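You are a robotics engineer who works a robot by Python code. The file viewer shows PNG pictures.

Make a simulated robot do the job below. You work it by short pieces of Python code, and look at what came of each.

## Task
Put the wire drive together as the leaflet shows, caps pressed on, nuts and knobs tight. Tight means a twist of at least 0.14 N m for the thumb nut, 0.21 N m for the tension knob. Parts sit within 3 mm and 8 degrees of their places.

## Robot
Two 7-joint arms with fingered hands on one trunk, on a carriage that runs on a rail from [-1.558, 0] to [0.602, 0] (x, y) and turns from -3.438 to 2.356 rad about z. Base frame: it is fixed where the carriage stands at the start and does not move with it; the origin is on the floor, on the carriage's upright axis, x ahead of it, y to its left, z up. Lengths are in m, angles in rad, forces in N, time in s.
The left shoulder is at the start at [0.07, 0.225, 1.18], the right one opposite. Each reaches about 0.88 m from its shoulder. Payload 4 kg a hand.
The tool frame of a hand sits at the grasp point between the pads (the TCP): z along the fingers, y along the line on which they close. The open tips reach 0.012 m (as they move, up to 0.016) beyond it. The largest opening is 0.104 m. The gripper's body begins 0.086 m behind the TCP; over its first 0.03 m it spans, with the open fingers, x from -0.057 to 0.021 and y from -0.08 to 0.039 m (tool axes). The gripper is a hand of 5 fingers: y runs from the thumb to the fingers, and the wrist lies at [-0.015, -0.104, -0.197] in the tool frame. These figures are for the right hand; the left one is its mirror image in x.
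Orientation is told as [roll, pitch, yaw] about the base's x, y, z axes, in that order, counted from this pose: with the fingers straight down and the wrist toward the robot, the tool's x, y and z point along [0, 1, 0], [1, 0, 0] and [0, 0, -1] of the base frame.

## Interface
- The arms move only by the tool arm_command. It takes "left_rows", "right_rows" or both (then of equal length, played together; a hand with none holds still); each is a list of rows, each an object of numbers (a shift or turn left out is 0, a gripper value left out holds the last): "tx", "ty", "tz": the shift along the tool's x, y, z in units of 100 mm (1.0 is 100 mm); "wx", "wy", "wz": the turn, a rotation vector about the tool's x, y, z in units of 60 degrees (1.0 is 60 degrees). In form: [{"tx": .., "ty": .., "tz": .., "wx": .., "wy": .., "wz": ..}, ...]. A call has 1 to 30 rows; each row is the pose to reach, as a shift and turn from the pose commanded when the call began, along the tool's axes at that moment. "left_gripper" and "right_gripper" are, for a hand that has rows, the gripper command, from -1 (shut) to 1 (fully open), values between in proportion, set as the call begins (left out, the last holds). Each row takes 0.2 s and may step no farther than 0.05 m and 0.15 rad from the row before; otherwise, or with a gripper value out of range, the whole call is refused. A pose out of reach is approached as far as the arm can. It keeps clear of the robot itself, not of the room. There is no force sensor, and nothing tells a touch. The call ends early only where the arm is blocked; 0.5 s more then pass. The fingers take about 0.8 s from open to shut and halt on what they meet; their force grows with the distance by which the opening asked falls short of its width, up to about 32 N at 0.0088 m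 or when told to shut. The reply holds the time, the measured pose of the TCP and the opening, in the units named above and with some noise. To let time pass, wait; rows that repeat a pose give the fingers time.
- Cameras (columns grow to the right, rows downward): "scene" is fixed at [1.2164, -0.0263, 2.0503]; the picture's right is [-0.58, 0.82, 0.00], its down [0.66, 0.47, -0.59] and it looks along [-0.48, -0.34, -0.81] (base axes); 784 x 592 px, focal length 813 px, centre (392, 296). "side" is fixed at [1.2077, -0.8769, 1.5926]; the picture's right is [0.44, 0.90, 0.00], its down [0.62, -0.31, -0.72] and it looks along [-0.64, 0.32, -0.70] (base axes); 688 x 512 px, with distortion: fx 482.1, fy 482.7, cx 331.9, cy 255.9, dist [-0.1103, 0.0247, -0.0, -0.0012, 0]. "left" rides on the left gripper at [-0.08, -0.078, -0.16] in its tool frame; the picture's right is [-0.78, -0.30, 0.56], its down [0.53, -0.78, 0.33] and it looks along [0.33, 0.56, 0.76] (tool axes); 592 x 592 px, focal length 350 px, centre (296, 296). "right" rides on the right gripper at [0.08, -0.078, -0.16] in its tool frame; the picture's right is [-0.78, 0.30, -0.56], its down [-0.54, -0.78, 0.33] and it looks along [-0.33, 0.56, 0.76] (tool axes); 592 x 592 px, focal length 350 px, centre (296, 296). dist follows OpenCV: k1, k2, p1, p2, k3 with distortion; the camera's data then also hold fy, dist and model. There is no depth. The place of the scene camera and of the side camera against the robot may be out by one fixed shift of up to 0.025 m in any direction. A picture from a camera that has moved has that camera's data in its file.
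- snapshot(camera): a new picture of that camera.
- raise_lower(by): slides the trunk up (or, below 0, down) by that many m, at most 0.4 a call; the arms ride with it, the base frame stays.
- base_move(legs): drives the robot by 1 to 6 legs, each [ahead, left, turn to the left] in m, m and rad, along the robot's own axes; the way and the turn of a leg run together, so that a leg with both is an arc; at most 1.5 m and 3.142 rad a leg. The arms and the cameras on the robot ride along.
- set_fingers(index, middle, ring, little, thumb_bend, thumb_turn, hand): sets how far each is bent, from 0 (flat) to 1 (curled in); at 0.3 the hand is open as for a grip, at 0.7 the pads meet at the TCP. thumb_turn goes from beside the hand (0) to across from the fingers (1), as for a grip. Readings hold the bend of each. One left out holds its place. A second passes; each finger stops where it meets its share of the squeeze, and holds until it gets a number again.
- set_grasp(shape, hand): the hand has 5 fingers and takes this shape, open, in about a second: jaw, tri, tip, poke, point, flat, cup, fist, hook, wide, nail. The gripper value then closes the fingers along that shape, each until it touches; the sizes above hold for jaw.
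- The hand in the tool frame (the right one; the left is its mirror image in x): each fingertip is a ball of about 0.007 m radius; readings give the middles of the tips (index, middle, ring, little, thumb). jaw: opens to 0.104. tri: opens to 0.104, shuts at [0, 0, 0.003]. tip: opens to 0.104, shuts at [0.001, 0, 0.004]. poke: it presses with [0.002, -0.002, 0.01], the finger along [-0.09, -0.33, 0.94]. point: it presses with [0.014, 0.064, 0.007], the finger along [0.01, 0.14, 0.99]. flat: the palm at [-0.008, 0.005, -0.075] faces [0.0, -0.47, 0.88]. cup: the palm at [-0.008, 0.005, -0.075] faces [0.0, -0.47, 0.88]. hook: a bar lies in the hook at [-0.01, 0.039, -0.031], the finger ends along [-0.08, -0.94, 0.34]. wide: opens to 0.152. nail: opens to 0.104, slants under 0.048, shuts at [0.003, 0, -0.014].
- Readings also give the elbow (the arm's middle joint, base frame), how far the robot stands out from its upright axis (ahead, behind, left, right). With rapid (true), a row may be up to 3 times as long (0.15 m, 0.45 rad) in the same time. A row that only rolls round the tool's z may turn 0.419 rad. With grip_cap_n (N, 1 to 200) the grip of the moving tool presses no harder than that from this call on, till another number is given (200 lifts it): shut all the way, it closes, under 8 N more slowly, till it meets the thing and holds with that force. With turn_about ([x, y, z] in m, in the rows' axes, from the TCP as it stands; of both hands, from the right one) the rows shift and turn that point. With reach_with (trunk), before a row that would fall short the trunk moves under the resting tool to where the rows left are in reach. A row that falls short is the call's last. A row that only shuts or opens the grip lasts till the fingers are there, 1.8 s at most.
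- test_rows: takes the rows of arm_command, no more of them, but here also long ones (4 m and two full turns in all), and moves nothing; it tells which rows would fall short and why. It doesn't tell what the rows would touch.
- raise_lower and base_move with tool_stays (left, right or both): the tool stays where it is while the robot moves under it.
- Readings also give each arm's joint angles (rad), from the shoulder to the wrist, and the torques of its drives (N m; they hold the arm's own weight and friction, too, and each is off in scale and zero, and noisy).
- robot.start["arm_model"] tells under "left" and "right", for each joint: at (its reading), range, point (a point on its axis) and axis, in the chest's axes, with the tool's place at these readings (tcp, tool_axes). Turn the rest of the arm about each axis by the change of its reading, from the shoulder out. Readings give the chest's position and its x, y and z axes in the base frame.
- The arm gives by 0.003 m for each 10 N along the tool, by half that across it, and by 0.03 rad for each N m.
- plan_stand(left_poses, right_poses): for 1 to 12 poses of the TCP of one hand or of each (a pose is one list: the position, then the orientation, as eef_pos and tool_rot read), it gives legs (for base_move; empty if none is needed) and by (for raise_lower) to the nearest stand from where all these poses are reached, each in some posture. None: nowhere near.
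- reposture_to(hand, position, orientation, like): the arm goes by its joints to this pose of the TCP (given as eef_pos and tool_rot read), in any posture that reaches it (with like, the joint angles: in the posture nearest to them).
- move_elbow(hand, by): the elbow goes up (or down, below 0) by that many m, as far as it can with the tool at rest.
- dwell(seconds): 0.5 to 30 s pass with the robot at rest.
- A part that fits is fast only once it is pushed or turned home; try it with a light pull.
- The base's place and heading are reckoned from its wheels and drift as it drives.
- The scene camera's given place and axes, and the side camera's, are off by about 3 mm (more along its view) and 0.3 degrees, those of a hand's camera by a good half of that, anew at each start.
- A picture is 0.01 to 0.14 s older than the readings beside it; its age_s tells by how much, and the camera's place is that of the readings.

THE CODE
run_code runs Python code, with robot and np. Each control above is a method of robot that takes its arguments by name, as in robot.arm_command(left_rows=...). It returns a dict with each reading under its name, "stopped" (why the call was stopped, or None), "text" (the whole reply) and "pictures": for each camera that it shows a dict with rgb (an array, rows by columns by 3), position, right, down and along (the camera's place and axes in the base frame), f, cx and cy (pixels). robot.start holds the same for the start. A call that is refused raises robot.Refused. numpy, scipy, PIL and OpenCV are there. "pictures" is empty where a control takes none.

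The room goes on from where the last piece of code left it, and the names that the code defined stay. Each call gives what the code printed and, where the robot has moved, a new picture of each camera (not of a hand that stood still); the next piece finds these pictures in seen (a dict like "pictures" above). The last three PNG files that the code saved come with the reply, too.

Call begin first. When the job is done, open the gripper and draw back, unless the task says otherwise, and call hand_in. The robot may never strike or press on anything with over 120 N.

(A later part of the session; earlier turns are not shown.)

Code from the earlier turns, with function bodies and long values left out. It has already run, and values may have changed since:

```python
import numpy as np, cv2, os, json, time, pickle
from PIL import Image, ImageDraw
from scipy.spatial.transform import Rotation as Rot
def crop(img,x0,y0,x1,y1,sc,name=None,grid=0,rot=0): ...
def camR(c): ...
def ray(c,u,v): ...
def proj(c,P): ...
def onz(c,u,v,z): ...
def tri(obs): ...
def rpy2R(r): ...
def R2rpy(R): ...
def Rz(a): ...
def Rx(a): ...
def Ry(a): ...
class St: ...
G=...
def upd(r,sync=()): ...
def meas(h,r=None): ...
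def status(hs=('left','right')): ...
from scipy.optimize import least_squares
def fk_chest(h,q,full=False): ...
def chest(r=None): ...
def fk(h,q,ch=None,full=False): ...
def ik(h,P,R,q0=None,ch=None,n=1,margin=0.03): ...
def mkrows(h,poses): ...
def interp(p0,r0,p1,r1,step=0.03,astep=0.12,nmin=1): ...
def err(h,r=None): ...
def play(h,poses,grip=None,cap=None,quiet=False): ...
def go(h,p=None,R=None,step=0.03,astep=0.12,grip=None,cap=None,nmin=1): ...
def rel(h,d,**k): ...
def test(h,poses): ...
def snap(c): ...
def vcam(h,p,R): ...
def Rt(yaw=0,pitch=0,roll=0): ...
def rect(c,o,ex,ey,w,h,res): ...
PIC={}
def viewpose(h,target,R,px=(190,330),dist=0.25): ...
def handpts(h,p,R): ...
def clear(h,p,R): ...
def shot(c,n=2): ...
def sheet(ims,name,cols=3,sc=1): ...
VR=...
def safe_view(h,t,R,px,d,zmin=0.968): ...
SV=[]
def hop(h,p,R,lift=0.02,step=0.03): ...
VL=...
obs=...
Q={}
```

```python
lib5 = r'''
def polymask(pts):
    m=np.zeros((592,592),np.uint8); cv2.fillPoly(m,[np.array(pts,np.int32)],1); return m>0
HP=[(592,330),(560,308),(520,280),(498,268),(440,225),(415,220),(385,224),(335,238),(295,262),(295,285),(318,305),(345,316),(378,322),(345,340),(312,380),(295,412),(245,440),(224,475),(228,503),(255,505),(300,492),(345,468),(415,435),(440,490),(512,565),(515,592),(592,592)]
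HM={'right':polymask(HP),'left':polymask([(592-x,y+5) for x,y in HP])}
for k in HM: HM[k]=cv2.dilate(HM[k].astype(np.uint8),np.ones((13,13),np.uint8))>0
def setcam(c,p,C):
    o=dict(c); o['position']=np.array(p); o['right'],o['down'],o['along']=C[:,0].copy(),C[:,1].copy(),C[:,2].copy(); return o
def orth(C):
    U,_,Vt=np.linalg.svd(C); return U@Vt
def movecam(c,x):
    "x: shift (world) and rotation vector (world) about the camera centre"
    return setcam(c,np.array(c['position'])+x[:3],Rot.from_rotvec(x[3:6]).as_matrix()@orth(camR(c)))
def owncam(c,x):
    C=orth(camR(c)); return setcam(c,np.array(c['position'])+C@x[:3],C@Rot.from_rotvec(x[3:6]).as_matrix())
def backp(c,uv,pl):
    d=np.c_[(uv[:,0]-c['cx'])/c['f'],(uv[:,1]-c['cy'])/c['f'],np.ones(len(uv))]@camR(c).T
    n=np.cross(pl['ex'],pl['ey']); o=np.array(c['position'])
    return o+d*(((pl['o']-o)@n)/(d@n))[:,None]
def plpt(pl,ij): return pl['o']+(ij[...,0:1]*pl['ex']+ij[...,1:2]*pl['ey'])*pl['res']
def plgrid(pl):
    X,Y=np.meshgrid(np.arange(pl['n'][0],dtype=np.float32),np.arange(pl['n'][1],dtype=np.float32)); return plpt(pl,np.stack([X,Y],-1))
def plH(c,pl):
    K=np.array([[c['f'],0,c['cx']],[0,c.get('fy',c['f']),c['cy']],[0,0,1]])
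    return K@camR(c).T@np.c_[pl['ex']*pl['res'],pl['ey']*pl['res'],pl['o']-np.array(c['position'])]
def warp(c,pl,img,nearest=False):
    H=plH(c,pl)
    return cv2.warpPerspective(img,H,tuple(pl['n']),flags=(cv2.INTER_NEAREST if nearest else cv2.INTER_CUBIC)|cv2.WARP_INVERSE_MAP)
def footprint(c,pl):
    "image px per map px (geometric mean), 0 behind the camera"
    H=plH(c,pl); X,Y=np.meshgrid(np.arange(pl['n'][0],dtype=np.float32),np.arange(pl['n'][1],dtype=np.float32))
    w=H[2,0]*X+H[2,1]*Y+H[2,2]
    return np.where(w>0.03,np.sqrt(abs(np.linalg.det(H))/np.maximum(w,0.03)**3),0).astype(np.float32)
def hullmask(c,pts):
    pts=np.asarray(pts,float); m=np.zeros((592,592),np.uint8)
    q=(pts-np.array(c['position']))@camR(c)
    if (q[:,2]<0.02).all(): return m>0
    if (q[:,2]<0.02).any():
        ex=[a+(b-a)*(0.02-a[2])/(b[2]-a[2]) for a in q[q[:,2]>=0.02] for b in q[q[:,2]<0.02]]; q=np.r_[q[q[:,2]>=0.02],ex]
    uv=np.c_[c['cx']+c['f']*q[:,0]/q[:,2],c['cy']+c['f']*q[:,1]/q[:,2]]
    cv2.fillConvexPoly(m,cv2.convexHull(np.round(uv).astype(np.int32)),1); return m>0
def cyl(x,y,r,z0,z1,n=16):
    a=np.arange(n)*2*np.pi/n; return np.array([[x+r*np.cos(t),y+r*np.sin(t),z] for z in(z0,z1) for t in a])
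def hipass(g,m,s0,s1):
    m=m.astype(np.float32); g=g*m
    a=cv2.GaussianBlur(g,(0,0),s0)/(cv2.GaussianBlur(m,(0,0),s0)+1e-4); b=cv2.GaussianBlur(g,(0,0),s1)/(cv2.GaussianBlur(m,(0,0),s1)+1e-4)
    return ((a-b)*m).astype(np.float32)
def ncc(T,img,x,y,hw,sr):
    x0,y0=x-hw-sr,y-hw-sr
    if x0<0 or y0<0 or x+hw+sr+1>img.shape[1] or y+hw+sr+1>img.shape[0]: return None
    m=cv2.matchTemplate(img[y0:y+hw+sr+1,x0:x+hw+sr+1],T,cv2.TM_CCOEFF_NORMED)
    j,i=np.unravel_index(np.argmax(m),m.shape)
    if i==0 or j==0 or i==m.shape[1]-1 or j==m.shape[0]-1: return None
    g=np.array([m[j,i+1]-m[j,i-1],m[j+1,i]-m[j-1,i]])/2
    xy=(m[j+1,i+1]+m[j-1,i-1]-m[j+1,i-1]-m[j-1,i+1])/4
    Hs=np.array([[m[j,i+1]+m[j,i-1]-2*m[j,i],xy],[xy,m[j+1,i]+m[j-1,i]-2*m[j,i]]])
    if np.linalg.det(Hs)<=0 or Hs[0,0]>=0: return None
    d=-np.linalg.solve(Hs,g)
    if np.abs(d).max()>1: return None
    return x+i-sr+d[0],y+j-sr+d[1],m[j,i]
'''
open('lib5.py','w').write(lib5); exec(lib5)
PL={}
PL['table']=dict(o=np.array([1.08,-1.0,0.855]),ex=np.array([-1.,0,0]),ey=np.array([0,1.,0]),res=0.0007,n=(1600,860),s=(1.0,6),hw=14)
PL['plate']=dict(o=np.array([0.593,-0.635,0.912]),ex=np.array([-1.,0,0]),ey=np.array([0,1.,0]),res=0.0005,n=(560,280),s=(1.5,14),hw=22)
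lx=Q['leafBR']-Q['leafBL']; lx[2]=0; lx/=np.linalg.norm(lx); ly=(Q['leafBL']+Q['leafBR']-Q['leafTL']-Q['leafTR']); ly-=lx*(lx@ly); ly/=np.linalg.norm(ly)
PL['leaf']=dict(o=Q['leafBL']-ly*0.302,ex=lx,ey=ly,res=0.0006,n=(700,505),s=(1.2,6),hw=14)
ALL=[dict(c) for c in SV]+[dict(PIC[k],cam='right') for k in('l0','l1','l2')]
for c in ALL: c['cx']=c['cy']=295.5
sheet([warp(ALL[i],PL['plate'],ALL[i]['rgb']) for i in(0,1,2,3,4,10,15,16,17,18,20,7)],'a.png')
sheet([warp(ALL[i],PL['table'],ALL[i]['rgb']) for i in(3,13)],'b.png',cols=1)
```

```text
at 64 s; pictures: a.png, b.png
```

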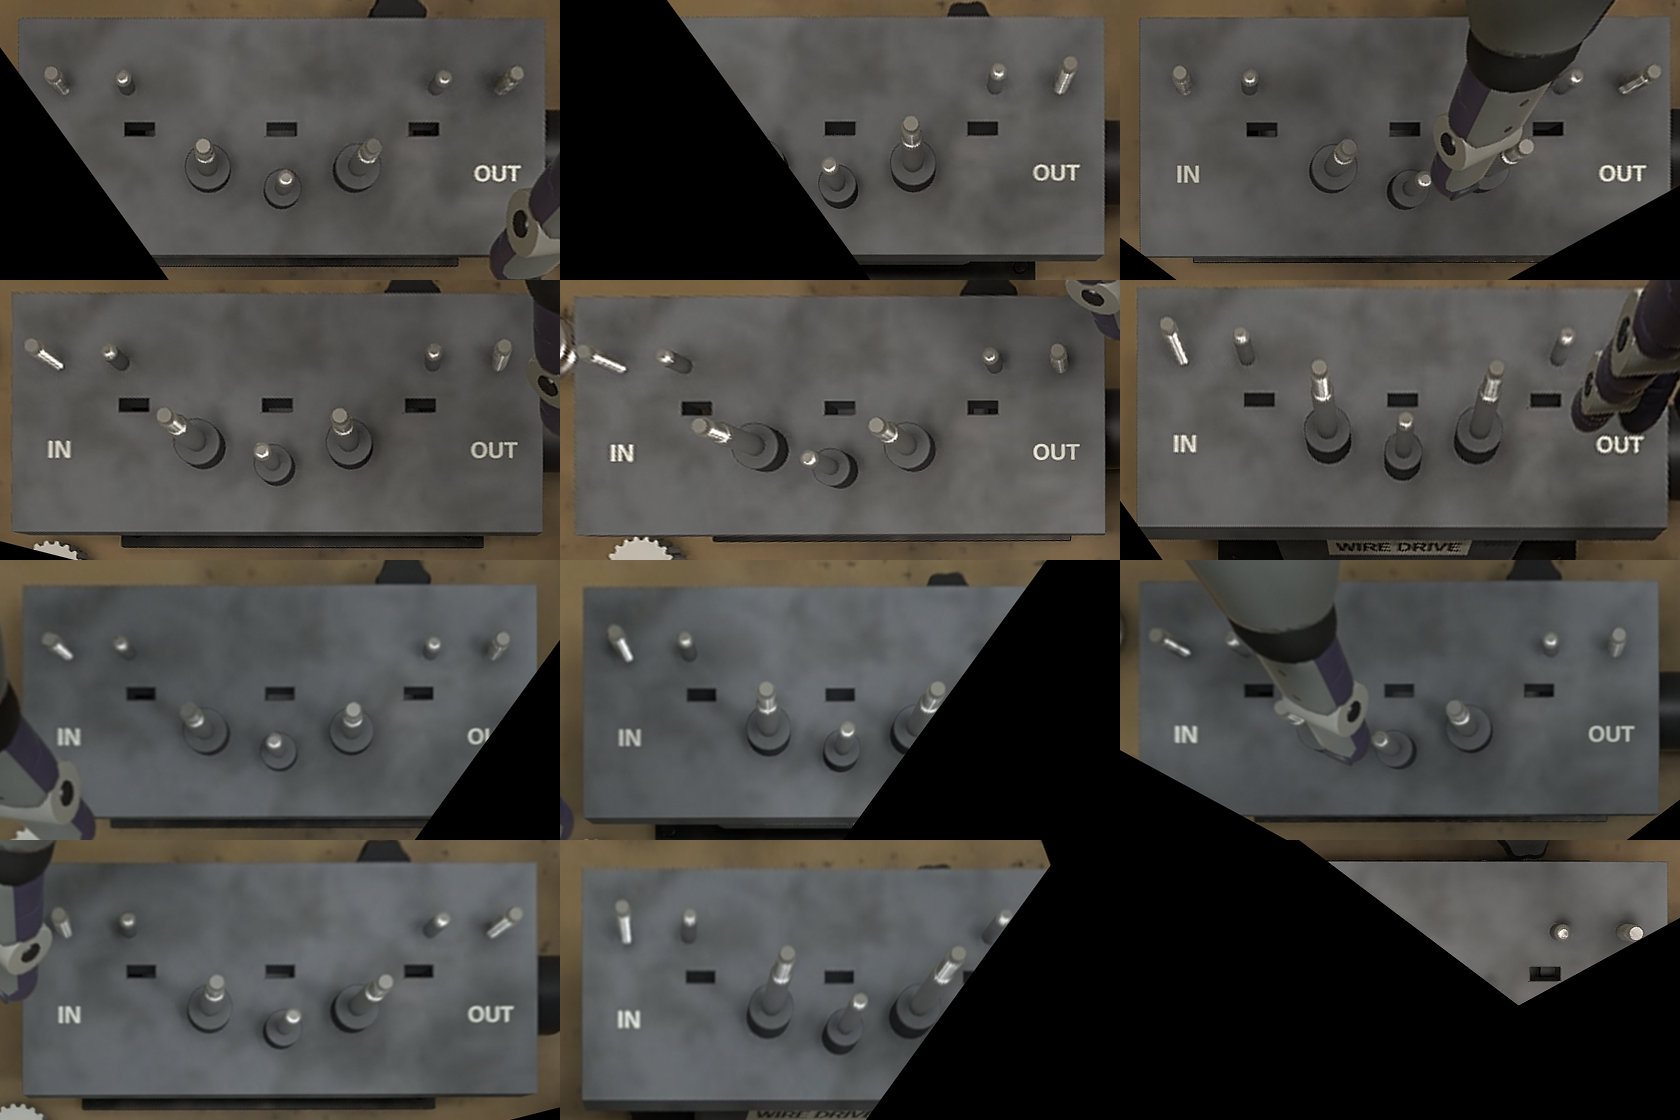

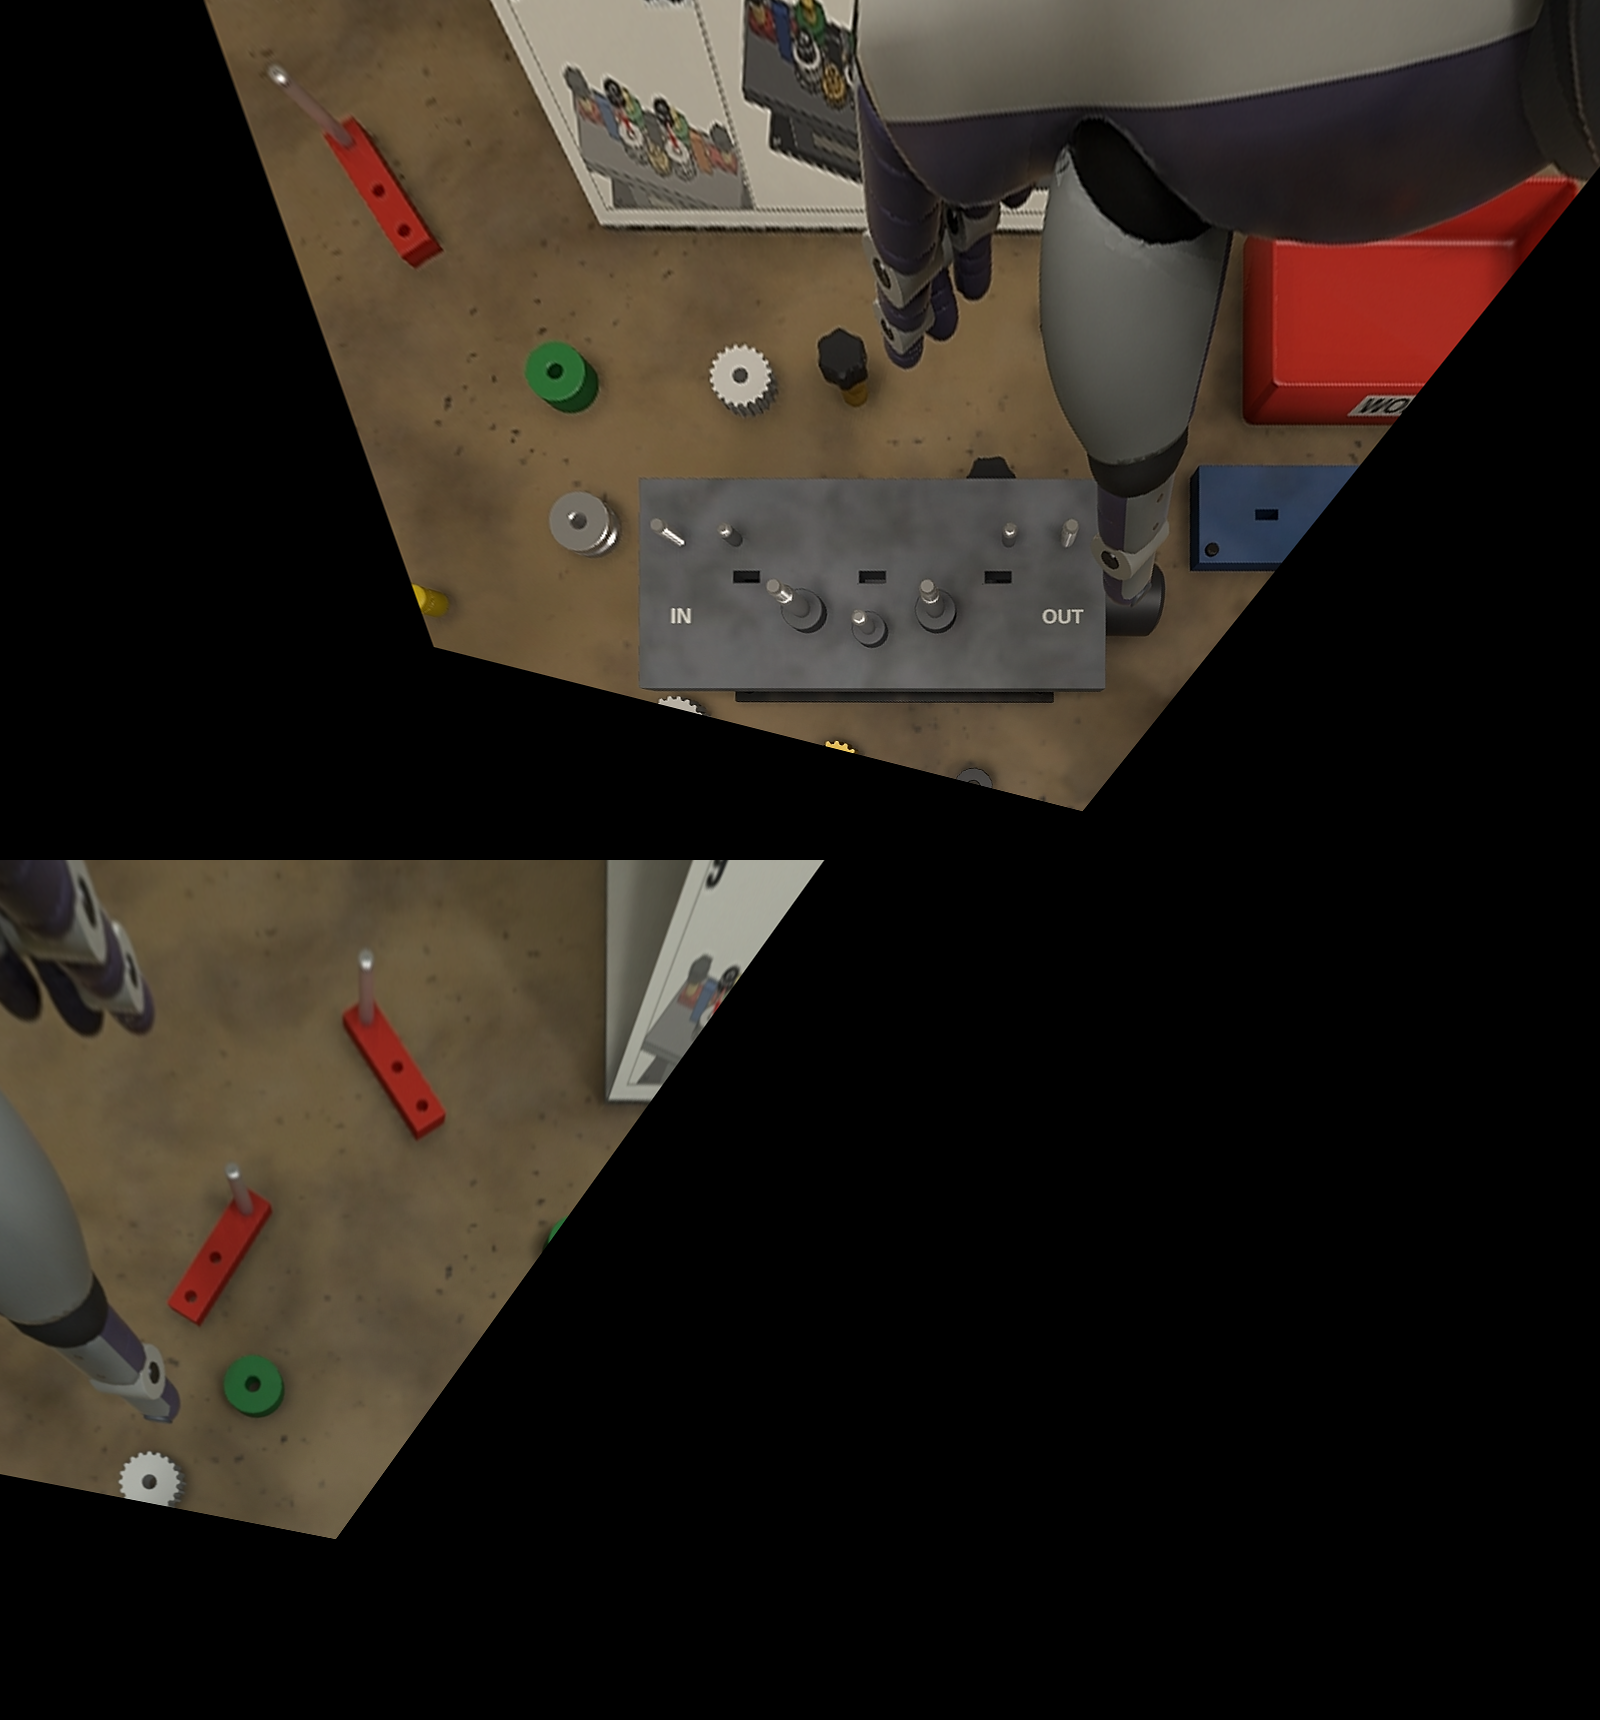

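```python
lib6 = r'''
PC=np.array([0.4525,-0.571]); PHW=(0.130,0.058); 
PINS0=[(0.109,-0.020,0.006,0.026),(0.077,-0.020,0.006,0.014),(-0.077,-0.020,0.006,0.014),(-0.109,-0.020,0.006,0.026),(0.036,0.020,0.013,0.010),(-0.036,0.020,0.013,0.010),(0,0.030,0.011,0.010),(0.036,0.020,0.007,0.040),(-0.036,0.020,0.007,0.040),(0,0.030,0.006,0.026)]
def platebox(m,z0,z1): return np.array([[PC[0]+a*(PHW[0]+m),PC[1]+b*(PHW[1]+m),z] for a in(-1,1) for b in(-1,1) for z in(z0,z1)])
def leafquad(m=0):
    pl=PL['leaf']; W,H=np.array(pl['n'])*pl['res']
    return np.array([pl['o']+pl['ex']*a+pl['ey']*b for a in(-m,W+m) for b in(-m,H+m)])
def masks(c,extra=None):
    rgb=cv2.GaussianBlur(c['rgb'].astype(np.float32),(0,0),1.5)+1
    r,g,b=rgb[...,0],rgb[...,1],rgb[...,2]
    free=~HM[c['cam']]; free[:2]=free[-2:]=False; free[:,:2]=free[:,-2:]=False
    if extra is not None: free&=~extra
    zp=PL['plate']['o'][2]; zt=PL['table']['o'][2]
    brown=(r/b>1.25)&(r/b<2.6)&(g/r>0.70)&(g/r<0.93)&(r>35)&(r<175)
    brown=cv2.morphologyEx(brown.astype(np.uint8),cv2.MORPH_CLOSE,np.ones((5,5),np.uint8))
    brown=cv2.erode(brown,np.ones((7,7),np.uint8))>0
    pb=hullmask(c,platebox(0.008,zt,zp+0.005)); lq=hullmask(c,leafquad(0.012))
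    tab=hullmask(c,[[x,y,zt] for x in(-0.18,1.03) for y in(-1.0,-0.402)])
    M={'table':brown&free&~pb&~lq&tab}
    pins=np.zeros_like(free)
    for x,y,rr,h in PINS0: pins|=hullmask(c,cyl(PC[0]+x,PC[1]+y,rr+0.001,zp,zp+h))
    M['plate']=hullmask(c,platebox(-0.003,zp,zp))&free&~pins
    M['leaf']=hullmask(c,leafquad(-0.004))&free&~hullmask(c,platebox(0.005,zt,zp+0.04))
    return M
def prep(c,names=('table','plate','leaf'),extra=None):
    M=masks(c,extra); g=np.log(cv2.cvtColor(c['rgb'].astype(np.float32),cv2.COLOR_RGB2GRAY)+12)
    if c['cam']=='right': g=cv2.GaussianBlur(g,(0,0),0.8)
    out={}
    for k in names:
        pl=PL[k]; fp=footprint(c,pl)
        m=(warp(c,pl,M[k].astype(np.uint8),True)>0)&(fp>0.33)
        if m.sum()<500: continue
        hw=pl['hw']; w=hipass(warp(c,pl,g),m,*pl['s'])
        fr=cv2.blur(m.astype(np.float32),(2*hw+1,2*hw+1))
        out[k]=(w,m,fr,fp)
    return out
'''
open('lib6.py','w').write(lib6); exec(lib6)
def tracks(cams,sr):
    P=[prep(c) for c in cams]; obs=[]; pts=[]
    for k,pl in PL.items():
        hw=pl['hw']; ids=[i for i in range(len(cams)) if k in P[i]]
        best=np.zeros(pl['n'][::-1],np.float32); bi=-np.ones(best.shape,int); ref=np.zeros_like(best); cnt=np.zeros_like(best)
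        for i in ids:
            w,m,fr,fp=P[i][k]; s=fp*(fr>0.97)*(1 if cams[i]['cam']=='right' else 0.75); u=s>best; best[u]=s[u]; bi[u]=i; cnt+=fr>0.97
            e=cv2.cornerMinEigenVal(w,hw|1,3); ref[u]=e[u]
        ref*=cnt>=2
        order=np.argsort(-ref.ravel())[:200000]; taken=np.zeros(best.shape,bool); n=0
        for o in order:
            y,x=divmod(int(o),best.shape[1])
            if ref[y,x]<=0 or n>={'table':450,'plate':50,'leaf':150}[k]: break
            if taken[y,x] or x<hw or y<hw or x>=best.shape[1]-hw or y>=best.shape[0]-hw: continue
            d=int(hw*(1.3 if k!='plate' else 0.9)); taken[max(0,y-d):y+d,max(0,x-d):x+d]=True
            T=P[bi[y,x]][k][0][y-hw:y+hw+1,x-hw:x+hw+1]; ol=[]
            for i in ids:
                w,m,fr,fp=P[i][k]
                if fr[y,x]<0.97: continue
                r=(x,y,1) if i==bi[y,x] else ncc(T,w,x,y,hw,sr)
                if r and r[2]>0.72: ol.append((i,*proj(cams[i],plpt(pl,np.array(r[:2],float))),fp[y,x]))
            n+=1
            if len(ol)>=2:
                for o_ in ol: obs.append((len(pts),*o_))
                pts.append(k)
    return np.array(obs),pts
def ba(cams,obs,pts,he0):
    N=len(cams); pi=obs[:,0].astype(int); ci=obs[:,1].astype(int); uv=obs[:,2:4]; wt=obs[:,4]**2
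    names=list(PL); kk=np.array([names.index(pts[i]) for i in pi]); sig=np.array([0.4,0.6,0.3])[kk]
    dc=np.c_[(uv-295.5)/349.6,np.ones(len(uv))]
    p0=np.array([c['position'] for c in cams]); C0=np.array([orth(camR(c)) for c in cams])
    pr=np.array([c['position'] for c in ALL]); Cr=np.array([orth(camR(c)) for c in ALL]); isr=np.array([c['cam']=='right' for c in cams])
    def planes(x):
        o=[];n=[]
        for j,k in enumerate(names):
            nn=np.cross(PL[k]['ex'],PL[k]['ey']); o.append(PL[k]['o']+nn*x[j])
            if k=='leaf': nn=Rot.from_rotvec(PL[k]['ex']*x[3]+PL[k]['ey']*x[4]).apply(nn)
            n.append(nn)
        return np.array(o),np.array(n)
    W=np.bincount(pi,wt)
    def f(x):
        X=x[:6*N].reshape(N,6); p=p0+X[:,:3]; C=Rot.from_rotvec(X[:,3:]).as_matrix()@C0
        o,n=planes(x[6*N:6*N+5]); he=x[6*N+5:].reshape(2,6)
        d=np.einsum('nij,nj->ni',C[ci],dc); t=((o[kk]-p[ci])*n[kk]).sum(1)/(d*n[kk]).sum(1); B=p[ci]+d*t[:,None]
        Pm=np.stack([np.bincount(pi,B[:,a]*wt) for a in range(3)],1)/W[:,None]
        q=np.einsum('nji,nj->ni',C[ci],Pm[pi]-p[ci]); r=(q[:,:2]/q[:,2:]-dc[:,:2])*349.6/sig[:,None]
        H=he[isr.astype(int)]
        et=np.einsum('nji,nj->ni',Cr,p-pr)-H[:,:3]; er=Rot.from_matrix(Cr.transpose(0,2,1)@C).as_rotvec()-H[:,3:]
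        return np.r_[r.ravel(),(et/0.001).ravel(),(er/0.0025).ravel(),(he[:,:3]/0.003).ravel(),(he[:,3:]/0.005).ravel()]
    x0=np.r_[np.zeros(6*N+5),he0.ravel()]
    s=least_squares(f,x0,loss='soft_l1',f_scale=1.5,x_scale=0.001,max_nfev=15)
    x=s.x; r=s.fun[:2*len(obs)].reshape(-1,2)*sig[:,None]
    for j,k in enumerate(names): print(k,(kk==j).sum(),np.median(np.linalg.norm(r[kk==j],axis=1)).round(3),end=' | ')
    pe=s.fun[2*len(obs):]; print('prior t rms',pe[:3*N].std()*1.0,'r',pe[3*N:6*N].std()*0.0025)
    o,n=planes(x[6*N:6*N+5])
    for j,k in enumerate(names): PL[k]['o']=o[j]
    Rl=Rot.from_rotvec(PL['leaf']['ex']*x[6*N+3]+PL['leaf']['ey']*x[6*N+4]); PL['leaf']['ex']=Rl.apply(PL['leaf']['ex']); PL['leaf']['ey']=Rl.apply(PL['leaf']['ey'])
    return [movecam(c,x[6*i:6*i+6]) for i,c in enumerate(cams)],x[6*N+5:].reshape(2,6),np.linalg.norm(r,axis=1)
cams=list(ALL); he=np.zeros((2,6))
for sr in (16,6):
    t0=time.time(); obs,pts=tracks(cams,sr); print(len(obs),len(pts),np.bincount(obs[:,1].astype(int)),time.time()-t0)
    cams,he,res=ba(cams,obs,pts,he); print(he,[PL[k]['o'] for k in PL],time.time()-t0)
```

```text
3251 571 [197 164 175 189 177  64  86 116 146  90 121 124 142 144 107 186 144 171 164  80  84 155  93 132] 9.603891611099243
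table 1629 0.089 | plate 384 0.233 | leaf 1238 0.098 | prior t rms 0.5799937787595328 r 0.0009829718858651358
[[-0.0004 -0.0015 -0.0006  0.003  -0.0002 -0.0016]
 [-0.0019  0.0011  0.0045  0.001  -0.0002 -0.0009]] [array([ 1.08  , -1.    ,  0.8507]), array([ 0.593 , -0.635 ,  0.9128]), array([ 0.6525, -0.9857,  1.1182])] 15.330203533172607
3418 608 [192 162 169 198 174  67  94 108 148  88 130 139 152 149 122 208 173 171 174  98 112 167  91 132] 9.066434621810913
table 1698 0.089 | plate 394 0.207 | leaf 1326 0.094 | prior t rms 0.5957453860537462 r 0.0010001698369180168
[[-0.0004 -0.0015 -0.0006  0.003  -0.0002 -0.0016]
 [-0.0019  0.001   0.0045  0.0009 -0.0001 -0.001 ]] [array([ 1.08  , -1.    ,  0.8507]), array([ 0.593 , -0.635 ,  0.9128]), array([ 0.6525, -0.9856,  1.1183])] 11.445167303085327
at 64 s; pictures: none, as the robot has not moved
```

```python
lib7 = r'''
def build_maps(cams):
    P=[prep(c) for c in cams]; MAP={}
    for k,pl in PL.items():
        S=np.zeros(pl['n'][::-1],np.float32); W=S.copy()
        for i,c in enumerate(cams):
            if k not in P[i]: continue
            w,m,fr,fp=P[i][k]; wt=np.minimum(cv2.distanceTransform(m.astype(np.uint8),cv2.DIST_L2,3)/8,1)*np.minimum(fp,1.1)**3
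            S+=w*wt; W+=wt
        M=S/(W+1e-6); hw=pl['hw']; ok=cv2.blur((W>0.03).astype(np.float32),(2*hw+1,2*hw+1))>0.96
        e=cv2.cornerMinEigenVal(M,hw|1,3)*ok; taken=np.zeros(M.shape,bool); F=[]
        for o in np.argsort(-e.ravel())[:400000]:
            y,x=divmod(int(o),M.shape[1])
            if e[y,x]<=0 or len(F)>={'table':900,'plate':90,'leaf':200}[k]: break
            if taken[y,x] or x<hw or y<hw or x>=M.shape[1]-hw or y>=M.shape[0]-hw: continue
            d=int(hw*(1.1 if k!='plate' else 0.7)); taken[max(0,y-d):y+d,max(0,x-d):x+d]=True; F.append((x,y))
        MAP[k]=(M,np.array(F))
    return MAP
def locate(c,sr=7,verbose=False,extra=None,iters=1,prior=1.0):
    "refine the pose of a hand picture against the maps"
    c=dict(c); c['cx']=c['cy']=295.5; h=c['cam']
    if 'raw' not in c: c['raw']=(np.array(c['position']),orth(camR(c)))
    c=setcam(c,*c['raw']); c=owncam(c,HE[h])
    c=setcam(c,G.Tw[0]@c['position']+G.Tw[1],G.Tw[0]@camR(c)); c0=c
    for it in range(iters):
        P=prep(c,extra=extra); X=[];U=[];SG=[];nk={}
        for k in P:
            pl=PL[k]; hw=pl['hw']; w,m,fr,fp=P[k]; M,F=MAP[k]; nk[k]=0
            for x,y in F:
                if fr[y,x]<0.95: continue
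                r=ncc(M[y-hw:y+hw+1,x-hw:x+hw+1],w,x,y,hw,sr if it==0 else 4)
                if r and r[2]>0.75:
                    X.append(plpt(pl,np.array([x,y],float))); U.append(proj(c,plpt(pl,np.array(r[:2],float)))); SG.append({'table':0.2,'plate':0.4,'leaf':0.15}[k]); nk[k]+=1
        if len(X)<6: print('locate: few points',len(X)); c['n']=len(X); return c
        X=np.array(X);U=np.array(U);SG=np.array(SG)
        f=lambda x: np.r_[((proj(movecam(c0,x),X)-U)/SG[:,None]).ravel(),x[:3]/0.001/prior,x[3:]/0.002/prior]
        s=least_squares(f,np.zeros(6),loss='soft_l1',x_scale=0.001)
        s=least_squares(f,s.x,loss='cauchy',f_scale=1.5,x_scale=0.001); c=movecam(c0,s.x)
    res=np.linalg.norm(proj(c,X)-U,axis=1); c['n']=int((res<0.6).sum()); c['dx']=s.x
    if verbose or np.median(res)>0.4 or c['n']<15: print('locate',h,nk,'med',np.median(res).round(3),'inl',c['n'],'dx mm',(s.x*1000).round(1))
    return c
'''
open('lib7.py','w').write(lib7); exec(lib7)
HE={'left':he[0],'right':he[1]}; G.Tw=(np.eye(3),np.zeros(3))
MAP=build_maps(cams)
for i in(0,5,12,19):
    t0=time.time(); c=locate(ALL[i],verbose=True); print((c['position']-cams[i]['position'])*1000,time.time()-t0)
pickle.dump((cams,PL,MAP,HE),open('map.pkl','wb'))
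pl2=dict(PL['plate'],res=0.0002,n=(1400,700))
Wi=np.array([warp(cams[i],pl2,cams[i]['rgb']) for i in(0,2,3,4,10,15,17,18,20)])
crop(np.median(Wi,0).astype(np.uint8),0,0,1400,700,1,'a.png',grid=50)
Image.fromarray(np.clip(128+MAP['table'][0]*900,0,255).astype(np.uint8)).save('b.png')
```

```text
locate right {'table': 139, 'plate': 48, 'leaf': 111} med 0.09 inl 286 dx mm [-0.2 -0.1  0.4 -1.1  0.2 -0. ]
[-0.0389  0.0013  0.0374] 0.462512731552124
locate right {'table': 88, 'plate': 24, 'leaf': 5} med 0.155 inl 108 dx mm [ 0.4  0.3  0.7 -1.5 -1.1  0.2]
[ 0.0654 -0.0365 -0.0041] 0.397918701171875
locate left {'table': 305} med 0.067 inl 302 dx mm [-0.5  0.1  0.5  1.4  1.5 -0.1]
[ 0.0283  0.0089 -0.0012] 0.3975858688354492
locate left {'table': 95, 'plate': 39, 'leaf': 20} med 0.126 inl 150 dx mm [-0.3  0.  -0.2 -0.2 -0.1  0.8]
[-0.0344 -0.0238  0.1964] 0.3703739643096924
at 64 s; pictures: a.png, b.png
```

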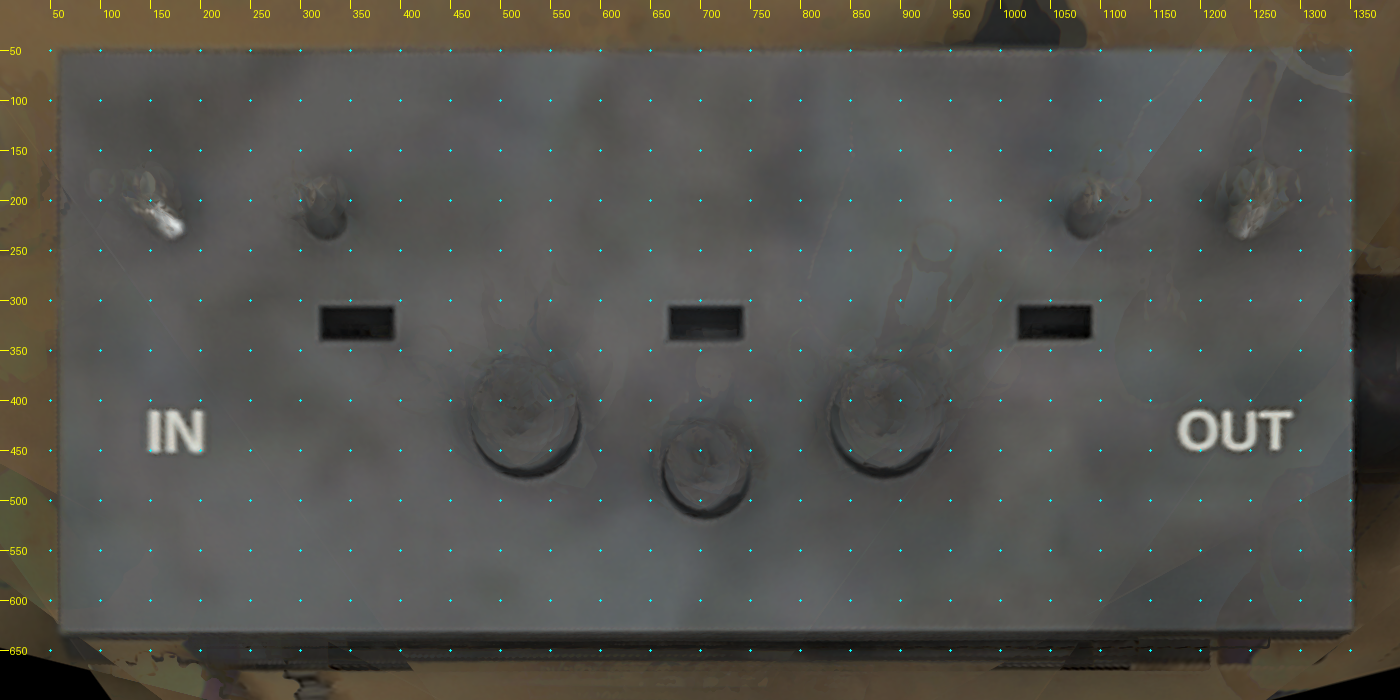

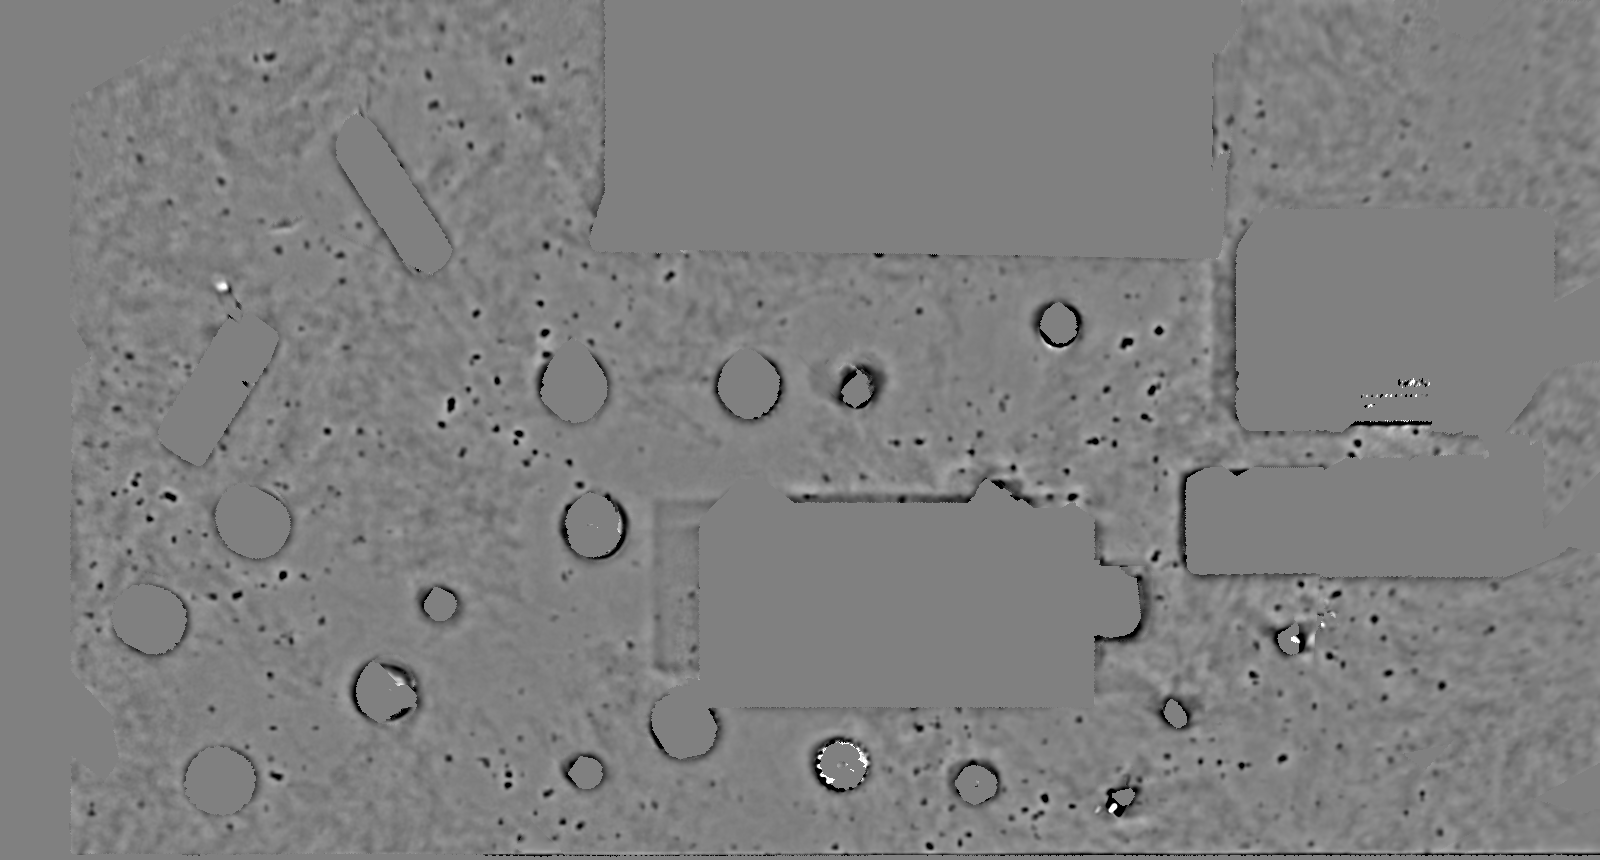

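```python
lib8 = r'''
def gridim(img,res,x0,y0,tick,lab=1000,ysign=1,dots=True):
    im=Image.fromarray(img); d=ImageDraw.Draw(im); H,W=img.shape[:2]
    xs=np.arange(np.ceil(x0/tick),np.floor((x0+W*res)/tick)+1)*tick
    ya,yb=sorted((y0,y0+ysign*H*res)); ys=np.arange(np.ceil(ya/tick),np.floor(yb/tick)+1)*tick
    for x in xs:
        X=(x-x0)/res; d.line([(X,0),(X,6)],fill=(255,255,0)); d.text((X-6,7),'%d'%round(x*lab),fill=(255,255,0))
        if dots:
            for y in ys:
                Y=(y-y0)/res*ysign; d.rectangle([X-0.5,Y-0.5,X+0.5,Y+0.5],fill=(0,255,255))
    for y in ys:
        Y=(y-y0)/res*ysign; d.line([(0,Y),(6,Y)],fill=(255,255,0)); d.text((8,Y-5),'%d'%round(y*lab),fill=(255,255,0))
    return im
def gam(img,g): return (255*(img/255.)**g).astype(np.uint8) if g!=1 else img
def sideview(c,P,hw=0.02,zl=-0.01,zh=0.045,res=0.00012,tick=0.005,g=0.8):
    P=np.array(P,float); v=P-c['position']; el=np.degrees(np.arctan2(-v[2],np.hypot(*v[:2]))); v[2]=0; v/=np.linalg.norm(v); ex=np.array([v[1],-v[0],0])
    im=gridim(gam(rect(c,P-ex*hw+np.array([0,0,zh]),ex,np.array([0,0,-1.]),2*hw,zh-zl,res),g),res,-hw,zh,tick,ysign=-1)
    ImageDraw.Draw(im).text((30,20),'%s el %d ex %.2f %.2f'%(c.get('cam',''),el,ex[0],ex[1]),fill=(255,255,255)); return im
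def topview(c,P,hw=0.03,res=0.00012,tick=0.005,g=0.8,hh=None,marks=()):
    "as seen from the robot: right = -x, down = +y; labels are offsets (right, down) in mm"
    P=np.array(P,float); hh=hh or hw
    im=gridim(gam(rect(c,P+np.array([hw,-hh,0]),np.array([-1.,0,0]),np.array([0,1.,0]),2*hw,2*hh,res),g),res,-hw,-hh,tick)
    d=ImageDraw.Draw(im)
    for m in marks:
        uv=proj(c,m); B=backp(c,uv,dict(o=P,ex=np.array([1.,0,0]),ey=np.array([0,1.,0])))
        for b in B: X=(P[0]+hw-b[0])/res; Y=(b[1]-P[1]+hh)/res; d.rectangle([X-0.6,Y-0.6,X+0.6,Y+0.6],fill=(255,0,255))
    return im
def circ(P,r,n=48,a0=0,a1=2*np.pi):
    a=np.linspace(a0,a1,n,endpoint=False); return np.array(P,float)+r*np.c_[np.cos(a),np.sin(a),0*a]
'''
open('lib8.py','w').write(lib8); exec(lib8)
ZP=0.9128; ZT=0.8507; XC=0.4520
sheet([sideview(cams[i],[XC+dx,y,ZP],hw=0.018) for i in(10,8,6) for dx,y in((-0.0359,-0.5506),(0,-0.5404),(-0.0757,-0.591),(-0.1077,-0.591),(0.1077,-0.591))],'a.png',cols=5)
```

```text
at 64 s; pictures: a.png
```

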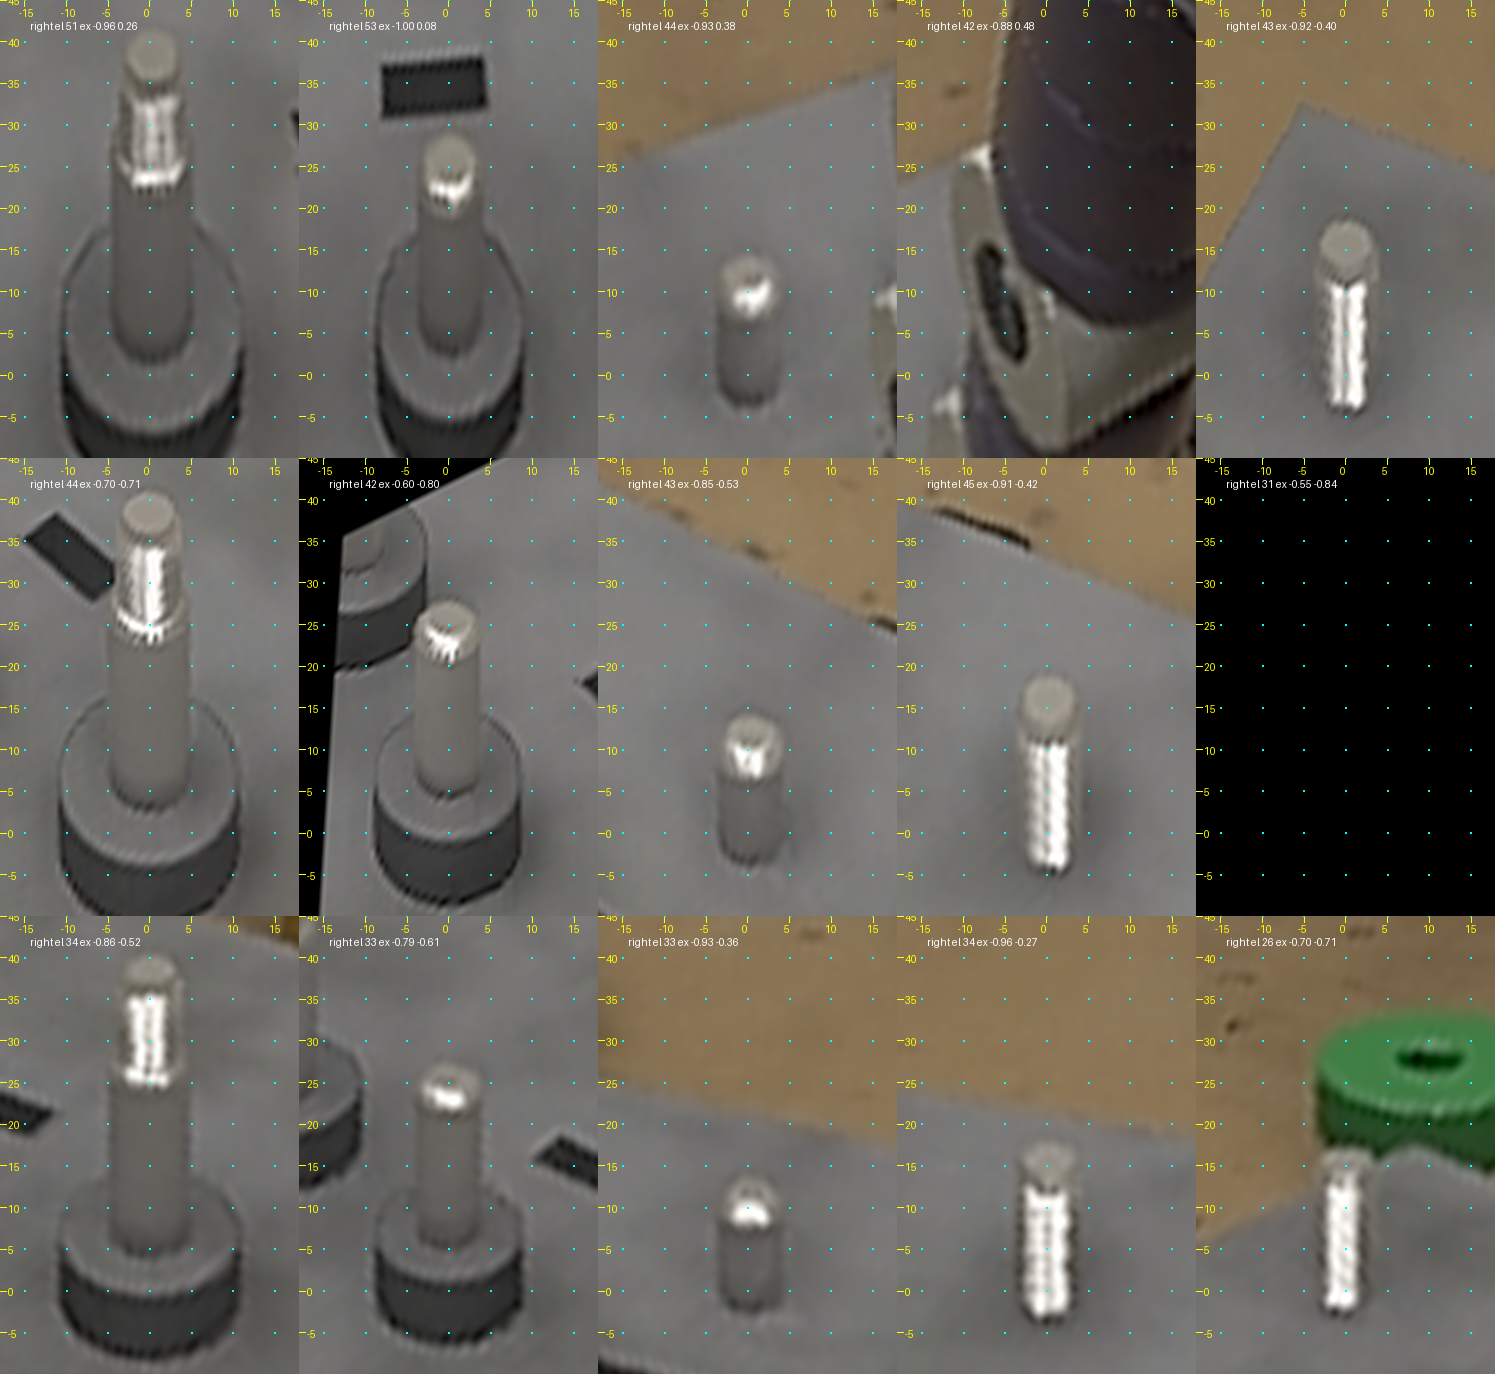

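```python
def tp(px,py): return np.array([1.08-px*0.0007,-1.0+py*0.0007,ZT])
PARTS0={'gearA':tp(220,780),'gearB':tp(150,620),'gearC':tp(684,724),'gearD':tp(749,387),'greenA':tp(254,523),'greenB':tp(574,388),'greyA':tp(386,692),'greyB':tp(594,525),
'capA':tp(586,772),'capB':tp(440,604),'brass':tp(843,765),'nutA':tp(976,784),'nutB':tp(1059,326),'knobA':tp(857,390),'knobB':tp(990,497),'blue':tp(1290,640),'orange':tp(1176,713),'black':tp(1120,800)}
def visible(c,P,r=0.02):
    v=np.array(P)-c['position']
    if v@c['along']<0.05: return False
    uv=proj(c,np.r_[circ(P,r,8),[P]])
    if uv.min()<3 or uv.max()>588: return False
    if HM[c['cam']][uv[:,1].astype(int),uv[:,0].astype(int)].any(): return False
    if P[2]<ZP-0.005:
        B=c['position']+v*(ZP-c['position'][2])/v[2]
        if abs(B[0]-XC)<0.13 and abs(B[1]+0.567)<0.058: return False
    return True
def bestviews(P,n=3,r=0.02,cs=None):
    cs=cs or cams
    L=[(np.linalg.norm(P-c['position'])*(1 if c['cam']=='right' else 1.25),i) for i,c in enumerate(cs) if visible(c,P,r)]
    return [i for _,i in sorted(L)[:n]]
for k,P in PARTS0.items(): print(k,P,bestviews(P+[0,0,0.01],9))
def elev(c,P): v=P-c['position']; return np.arctan2(-v[2],np.hypot(*v[:2]))
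ims=[]
for k in('gearC','brass','nutA','knobA','capA','greyB','greenB','gearD'):
    P=PARTS0[k]; vs=bestviews(P+[0,0,0.01],6); vs=sorted(vs,key=lambda i:elev(cams[i],P))
    ims+=[sideview(cams[i],P,hw=0.025,zl=-0.02,zh=0.045,res=0.00015) for i in vs[:2]]
sheet(ims[:8],'a.png',cols=4); sheet(ims[8:],'b.png',cols=4)
ims=[]
for k in('blue','orange','black'):
    P=PARTS0[k]; vs=bestviews(P+[0,0,0.025],5,0.012)
    ims+=[sideview(cams[i],P,hw=0.025,zl=-0.012,zh=0.07,res=0.00018,g=0.6) for i in (vs*2)[:5]]
sheet(ims,'c.png',cols=5)
```

```text
gearA [ 0.926  -0.454   0.8507] [12, 5]
gearB [ 0.975  -0.566   0.8507] [12, 5]
gearC [ 0.6012 -0.4932  0.8507] [20, 4, 19, 6, 5]
gearD [ 0.5557 -0.7291  0.8507] [7, 2, 0, 1, 3, 14, 10, 16, 20]
greenA [ 0.9022 -0.6339  0.8507] [13, 12, 14, 4, 6, 5]
greenB [ 0.6782 -0.7284  0.8507] [2, 14, 3, 4, 12, 11, 6, 5]
greyA [ 0.8098 -0.5156  0.8507] [11, 16, 4, 15, 5]
greyB [ 0.6642 -0.6325  0.8507] [2, 14, 3, 4, 11, 17, 6]
capA [ 0.6698 -0.4596  0.8507] [4, 5]
capB [ 0.772  -0.5772  0.8507] [14, 11, 19, 4, 6, 5]
brass [ 0.4899 -0.4645  0.8507] [2, 10, 20, 6, 15, 19, 5]
nutA [ 0.3968 -0.4512  0.8507] [10, 6, 0, 5, 19]
nutB [ 0.3387 -0.7718  0.8507] [7, 23, 21, 1, 9, 8, 10, 17, 15]
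knobA [ 0.4801 -0.727   0.8507] [7, 1, 0, 10, 8, 16, 5, 15, 6]
knobB [ 0.387  -0.6521  0.8507] [7]
blue [ 0.177  -0.552   0.8507] [8, 9, 19]
orange [ 0.2568 -0.5009  0.8507] [5, 8, 9]
black [ 0.296  -0.44    0.8507] [9, 8, 6]
at 64 s; pictures: a.png, b.png, c.png
```

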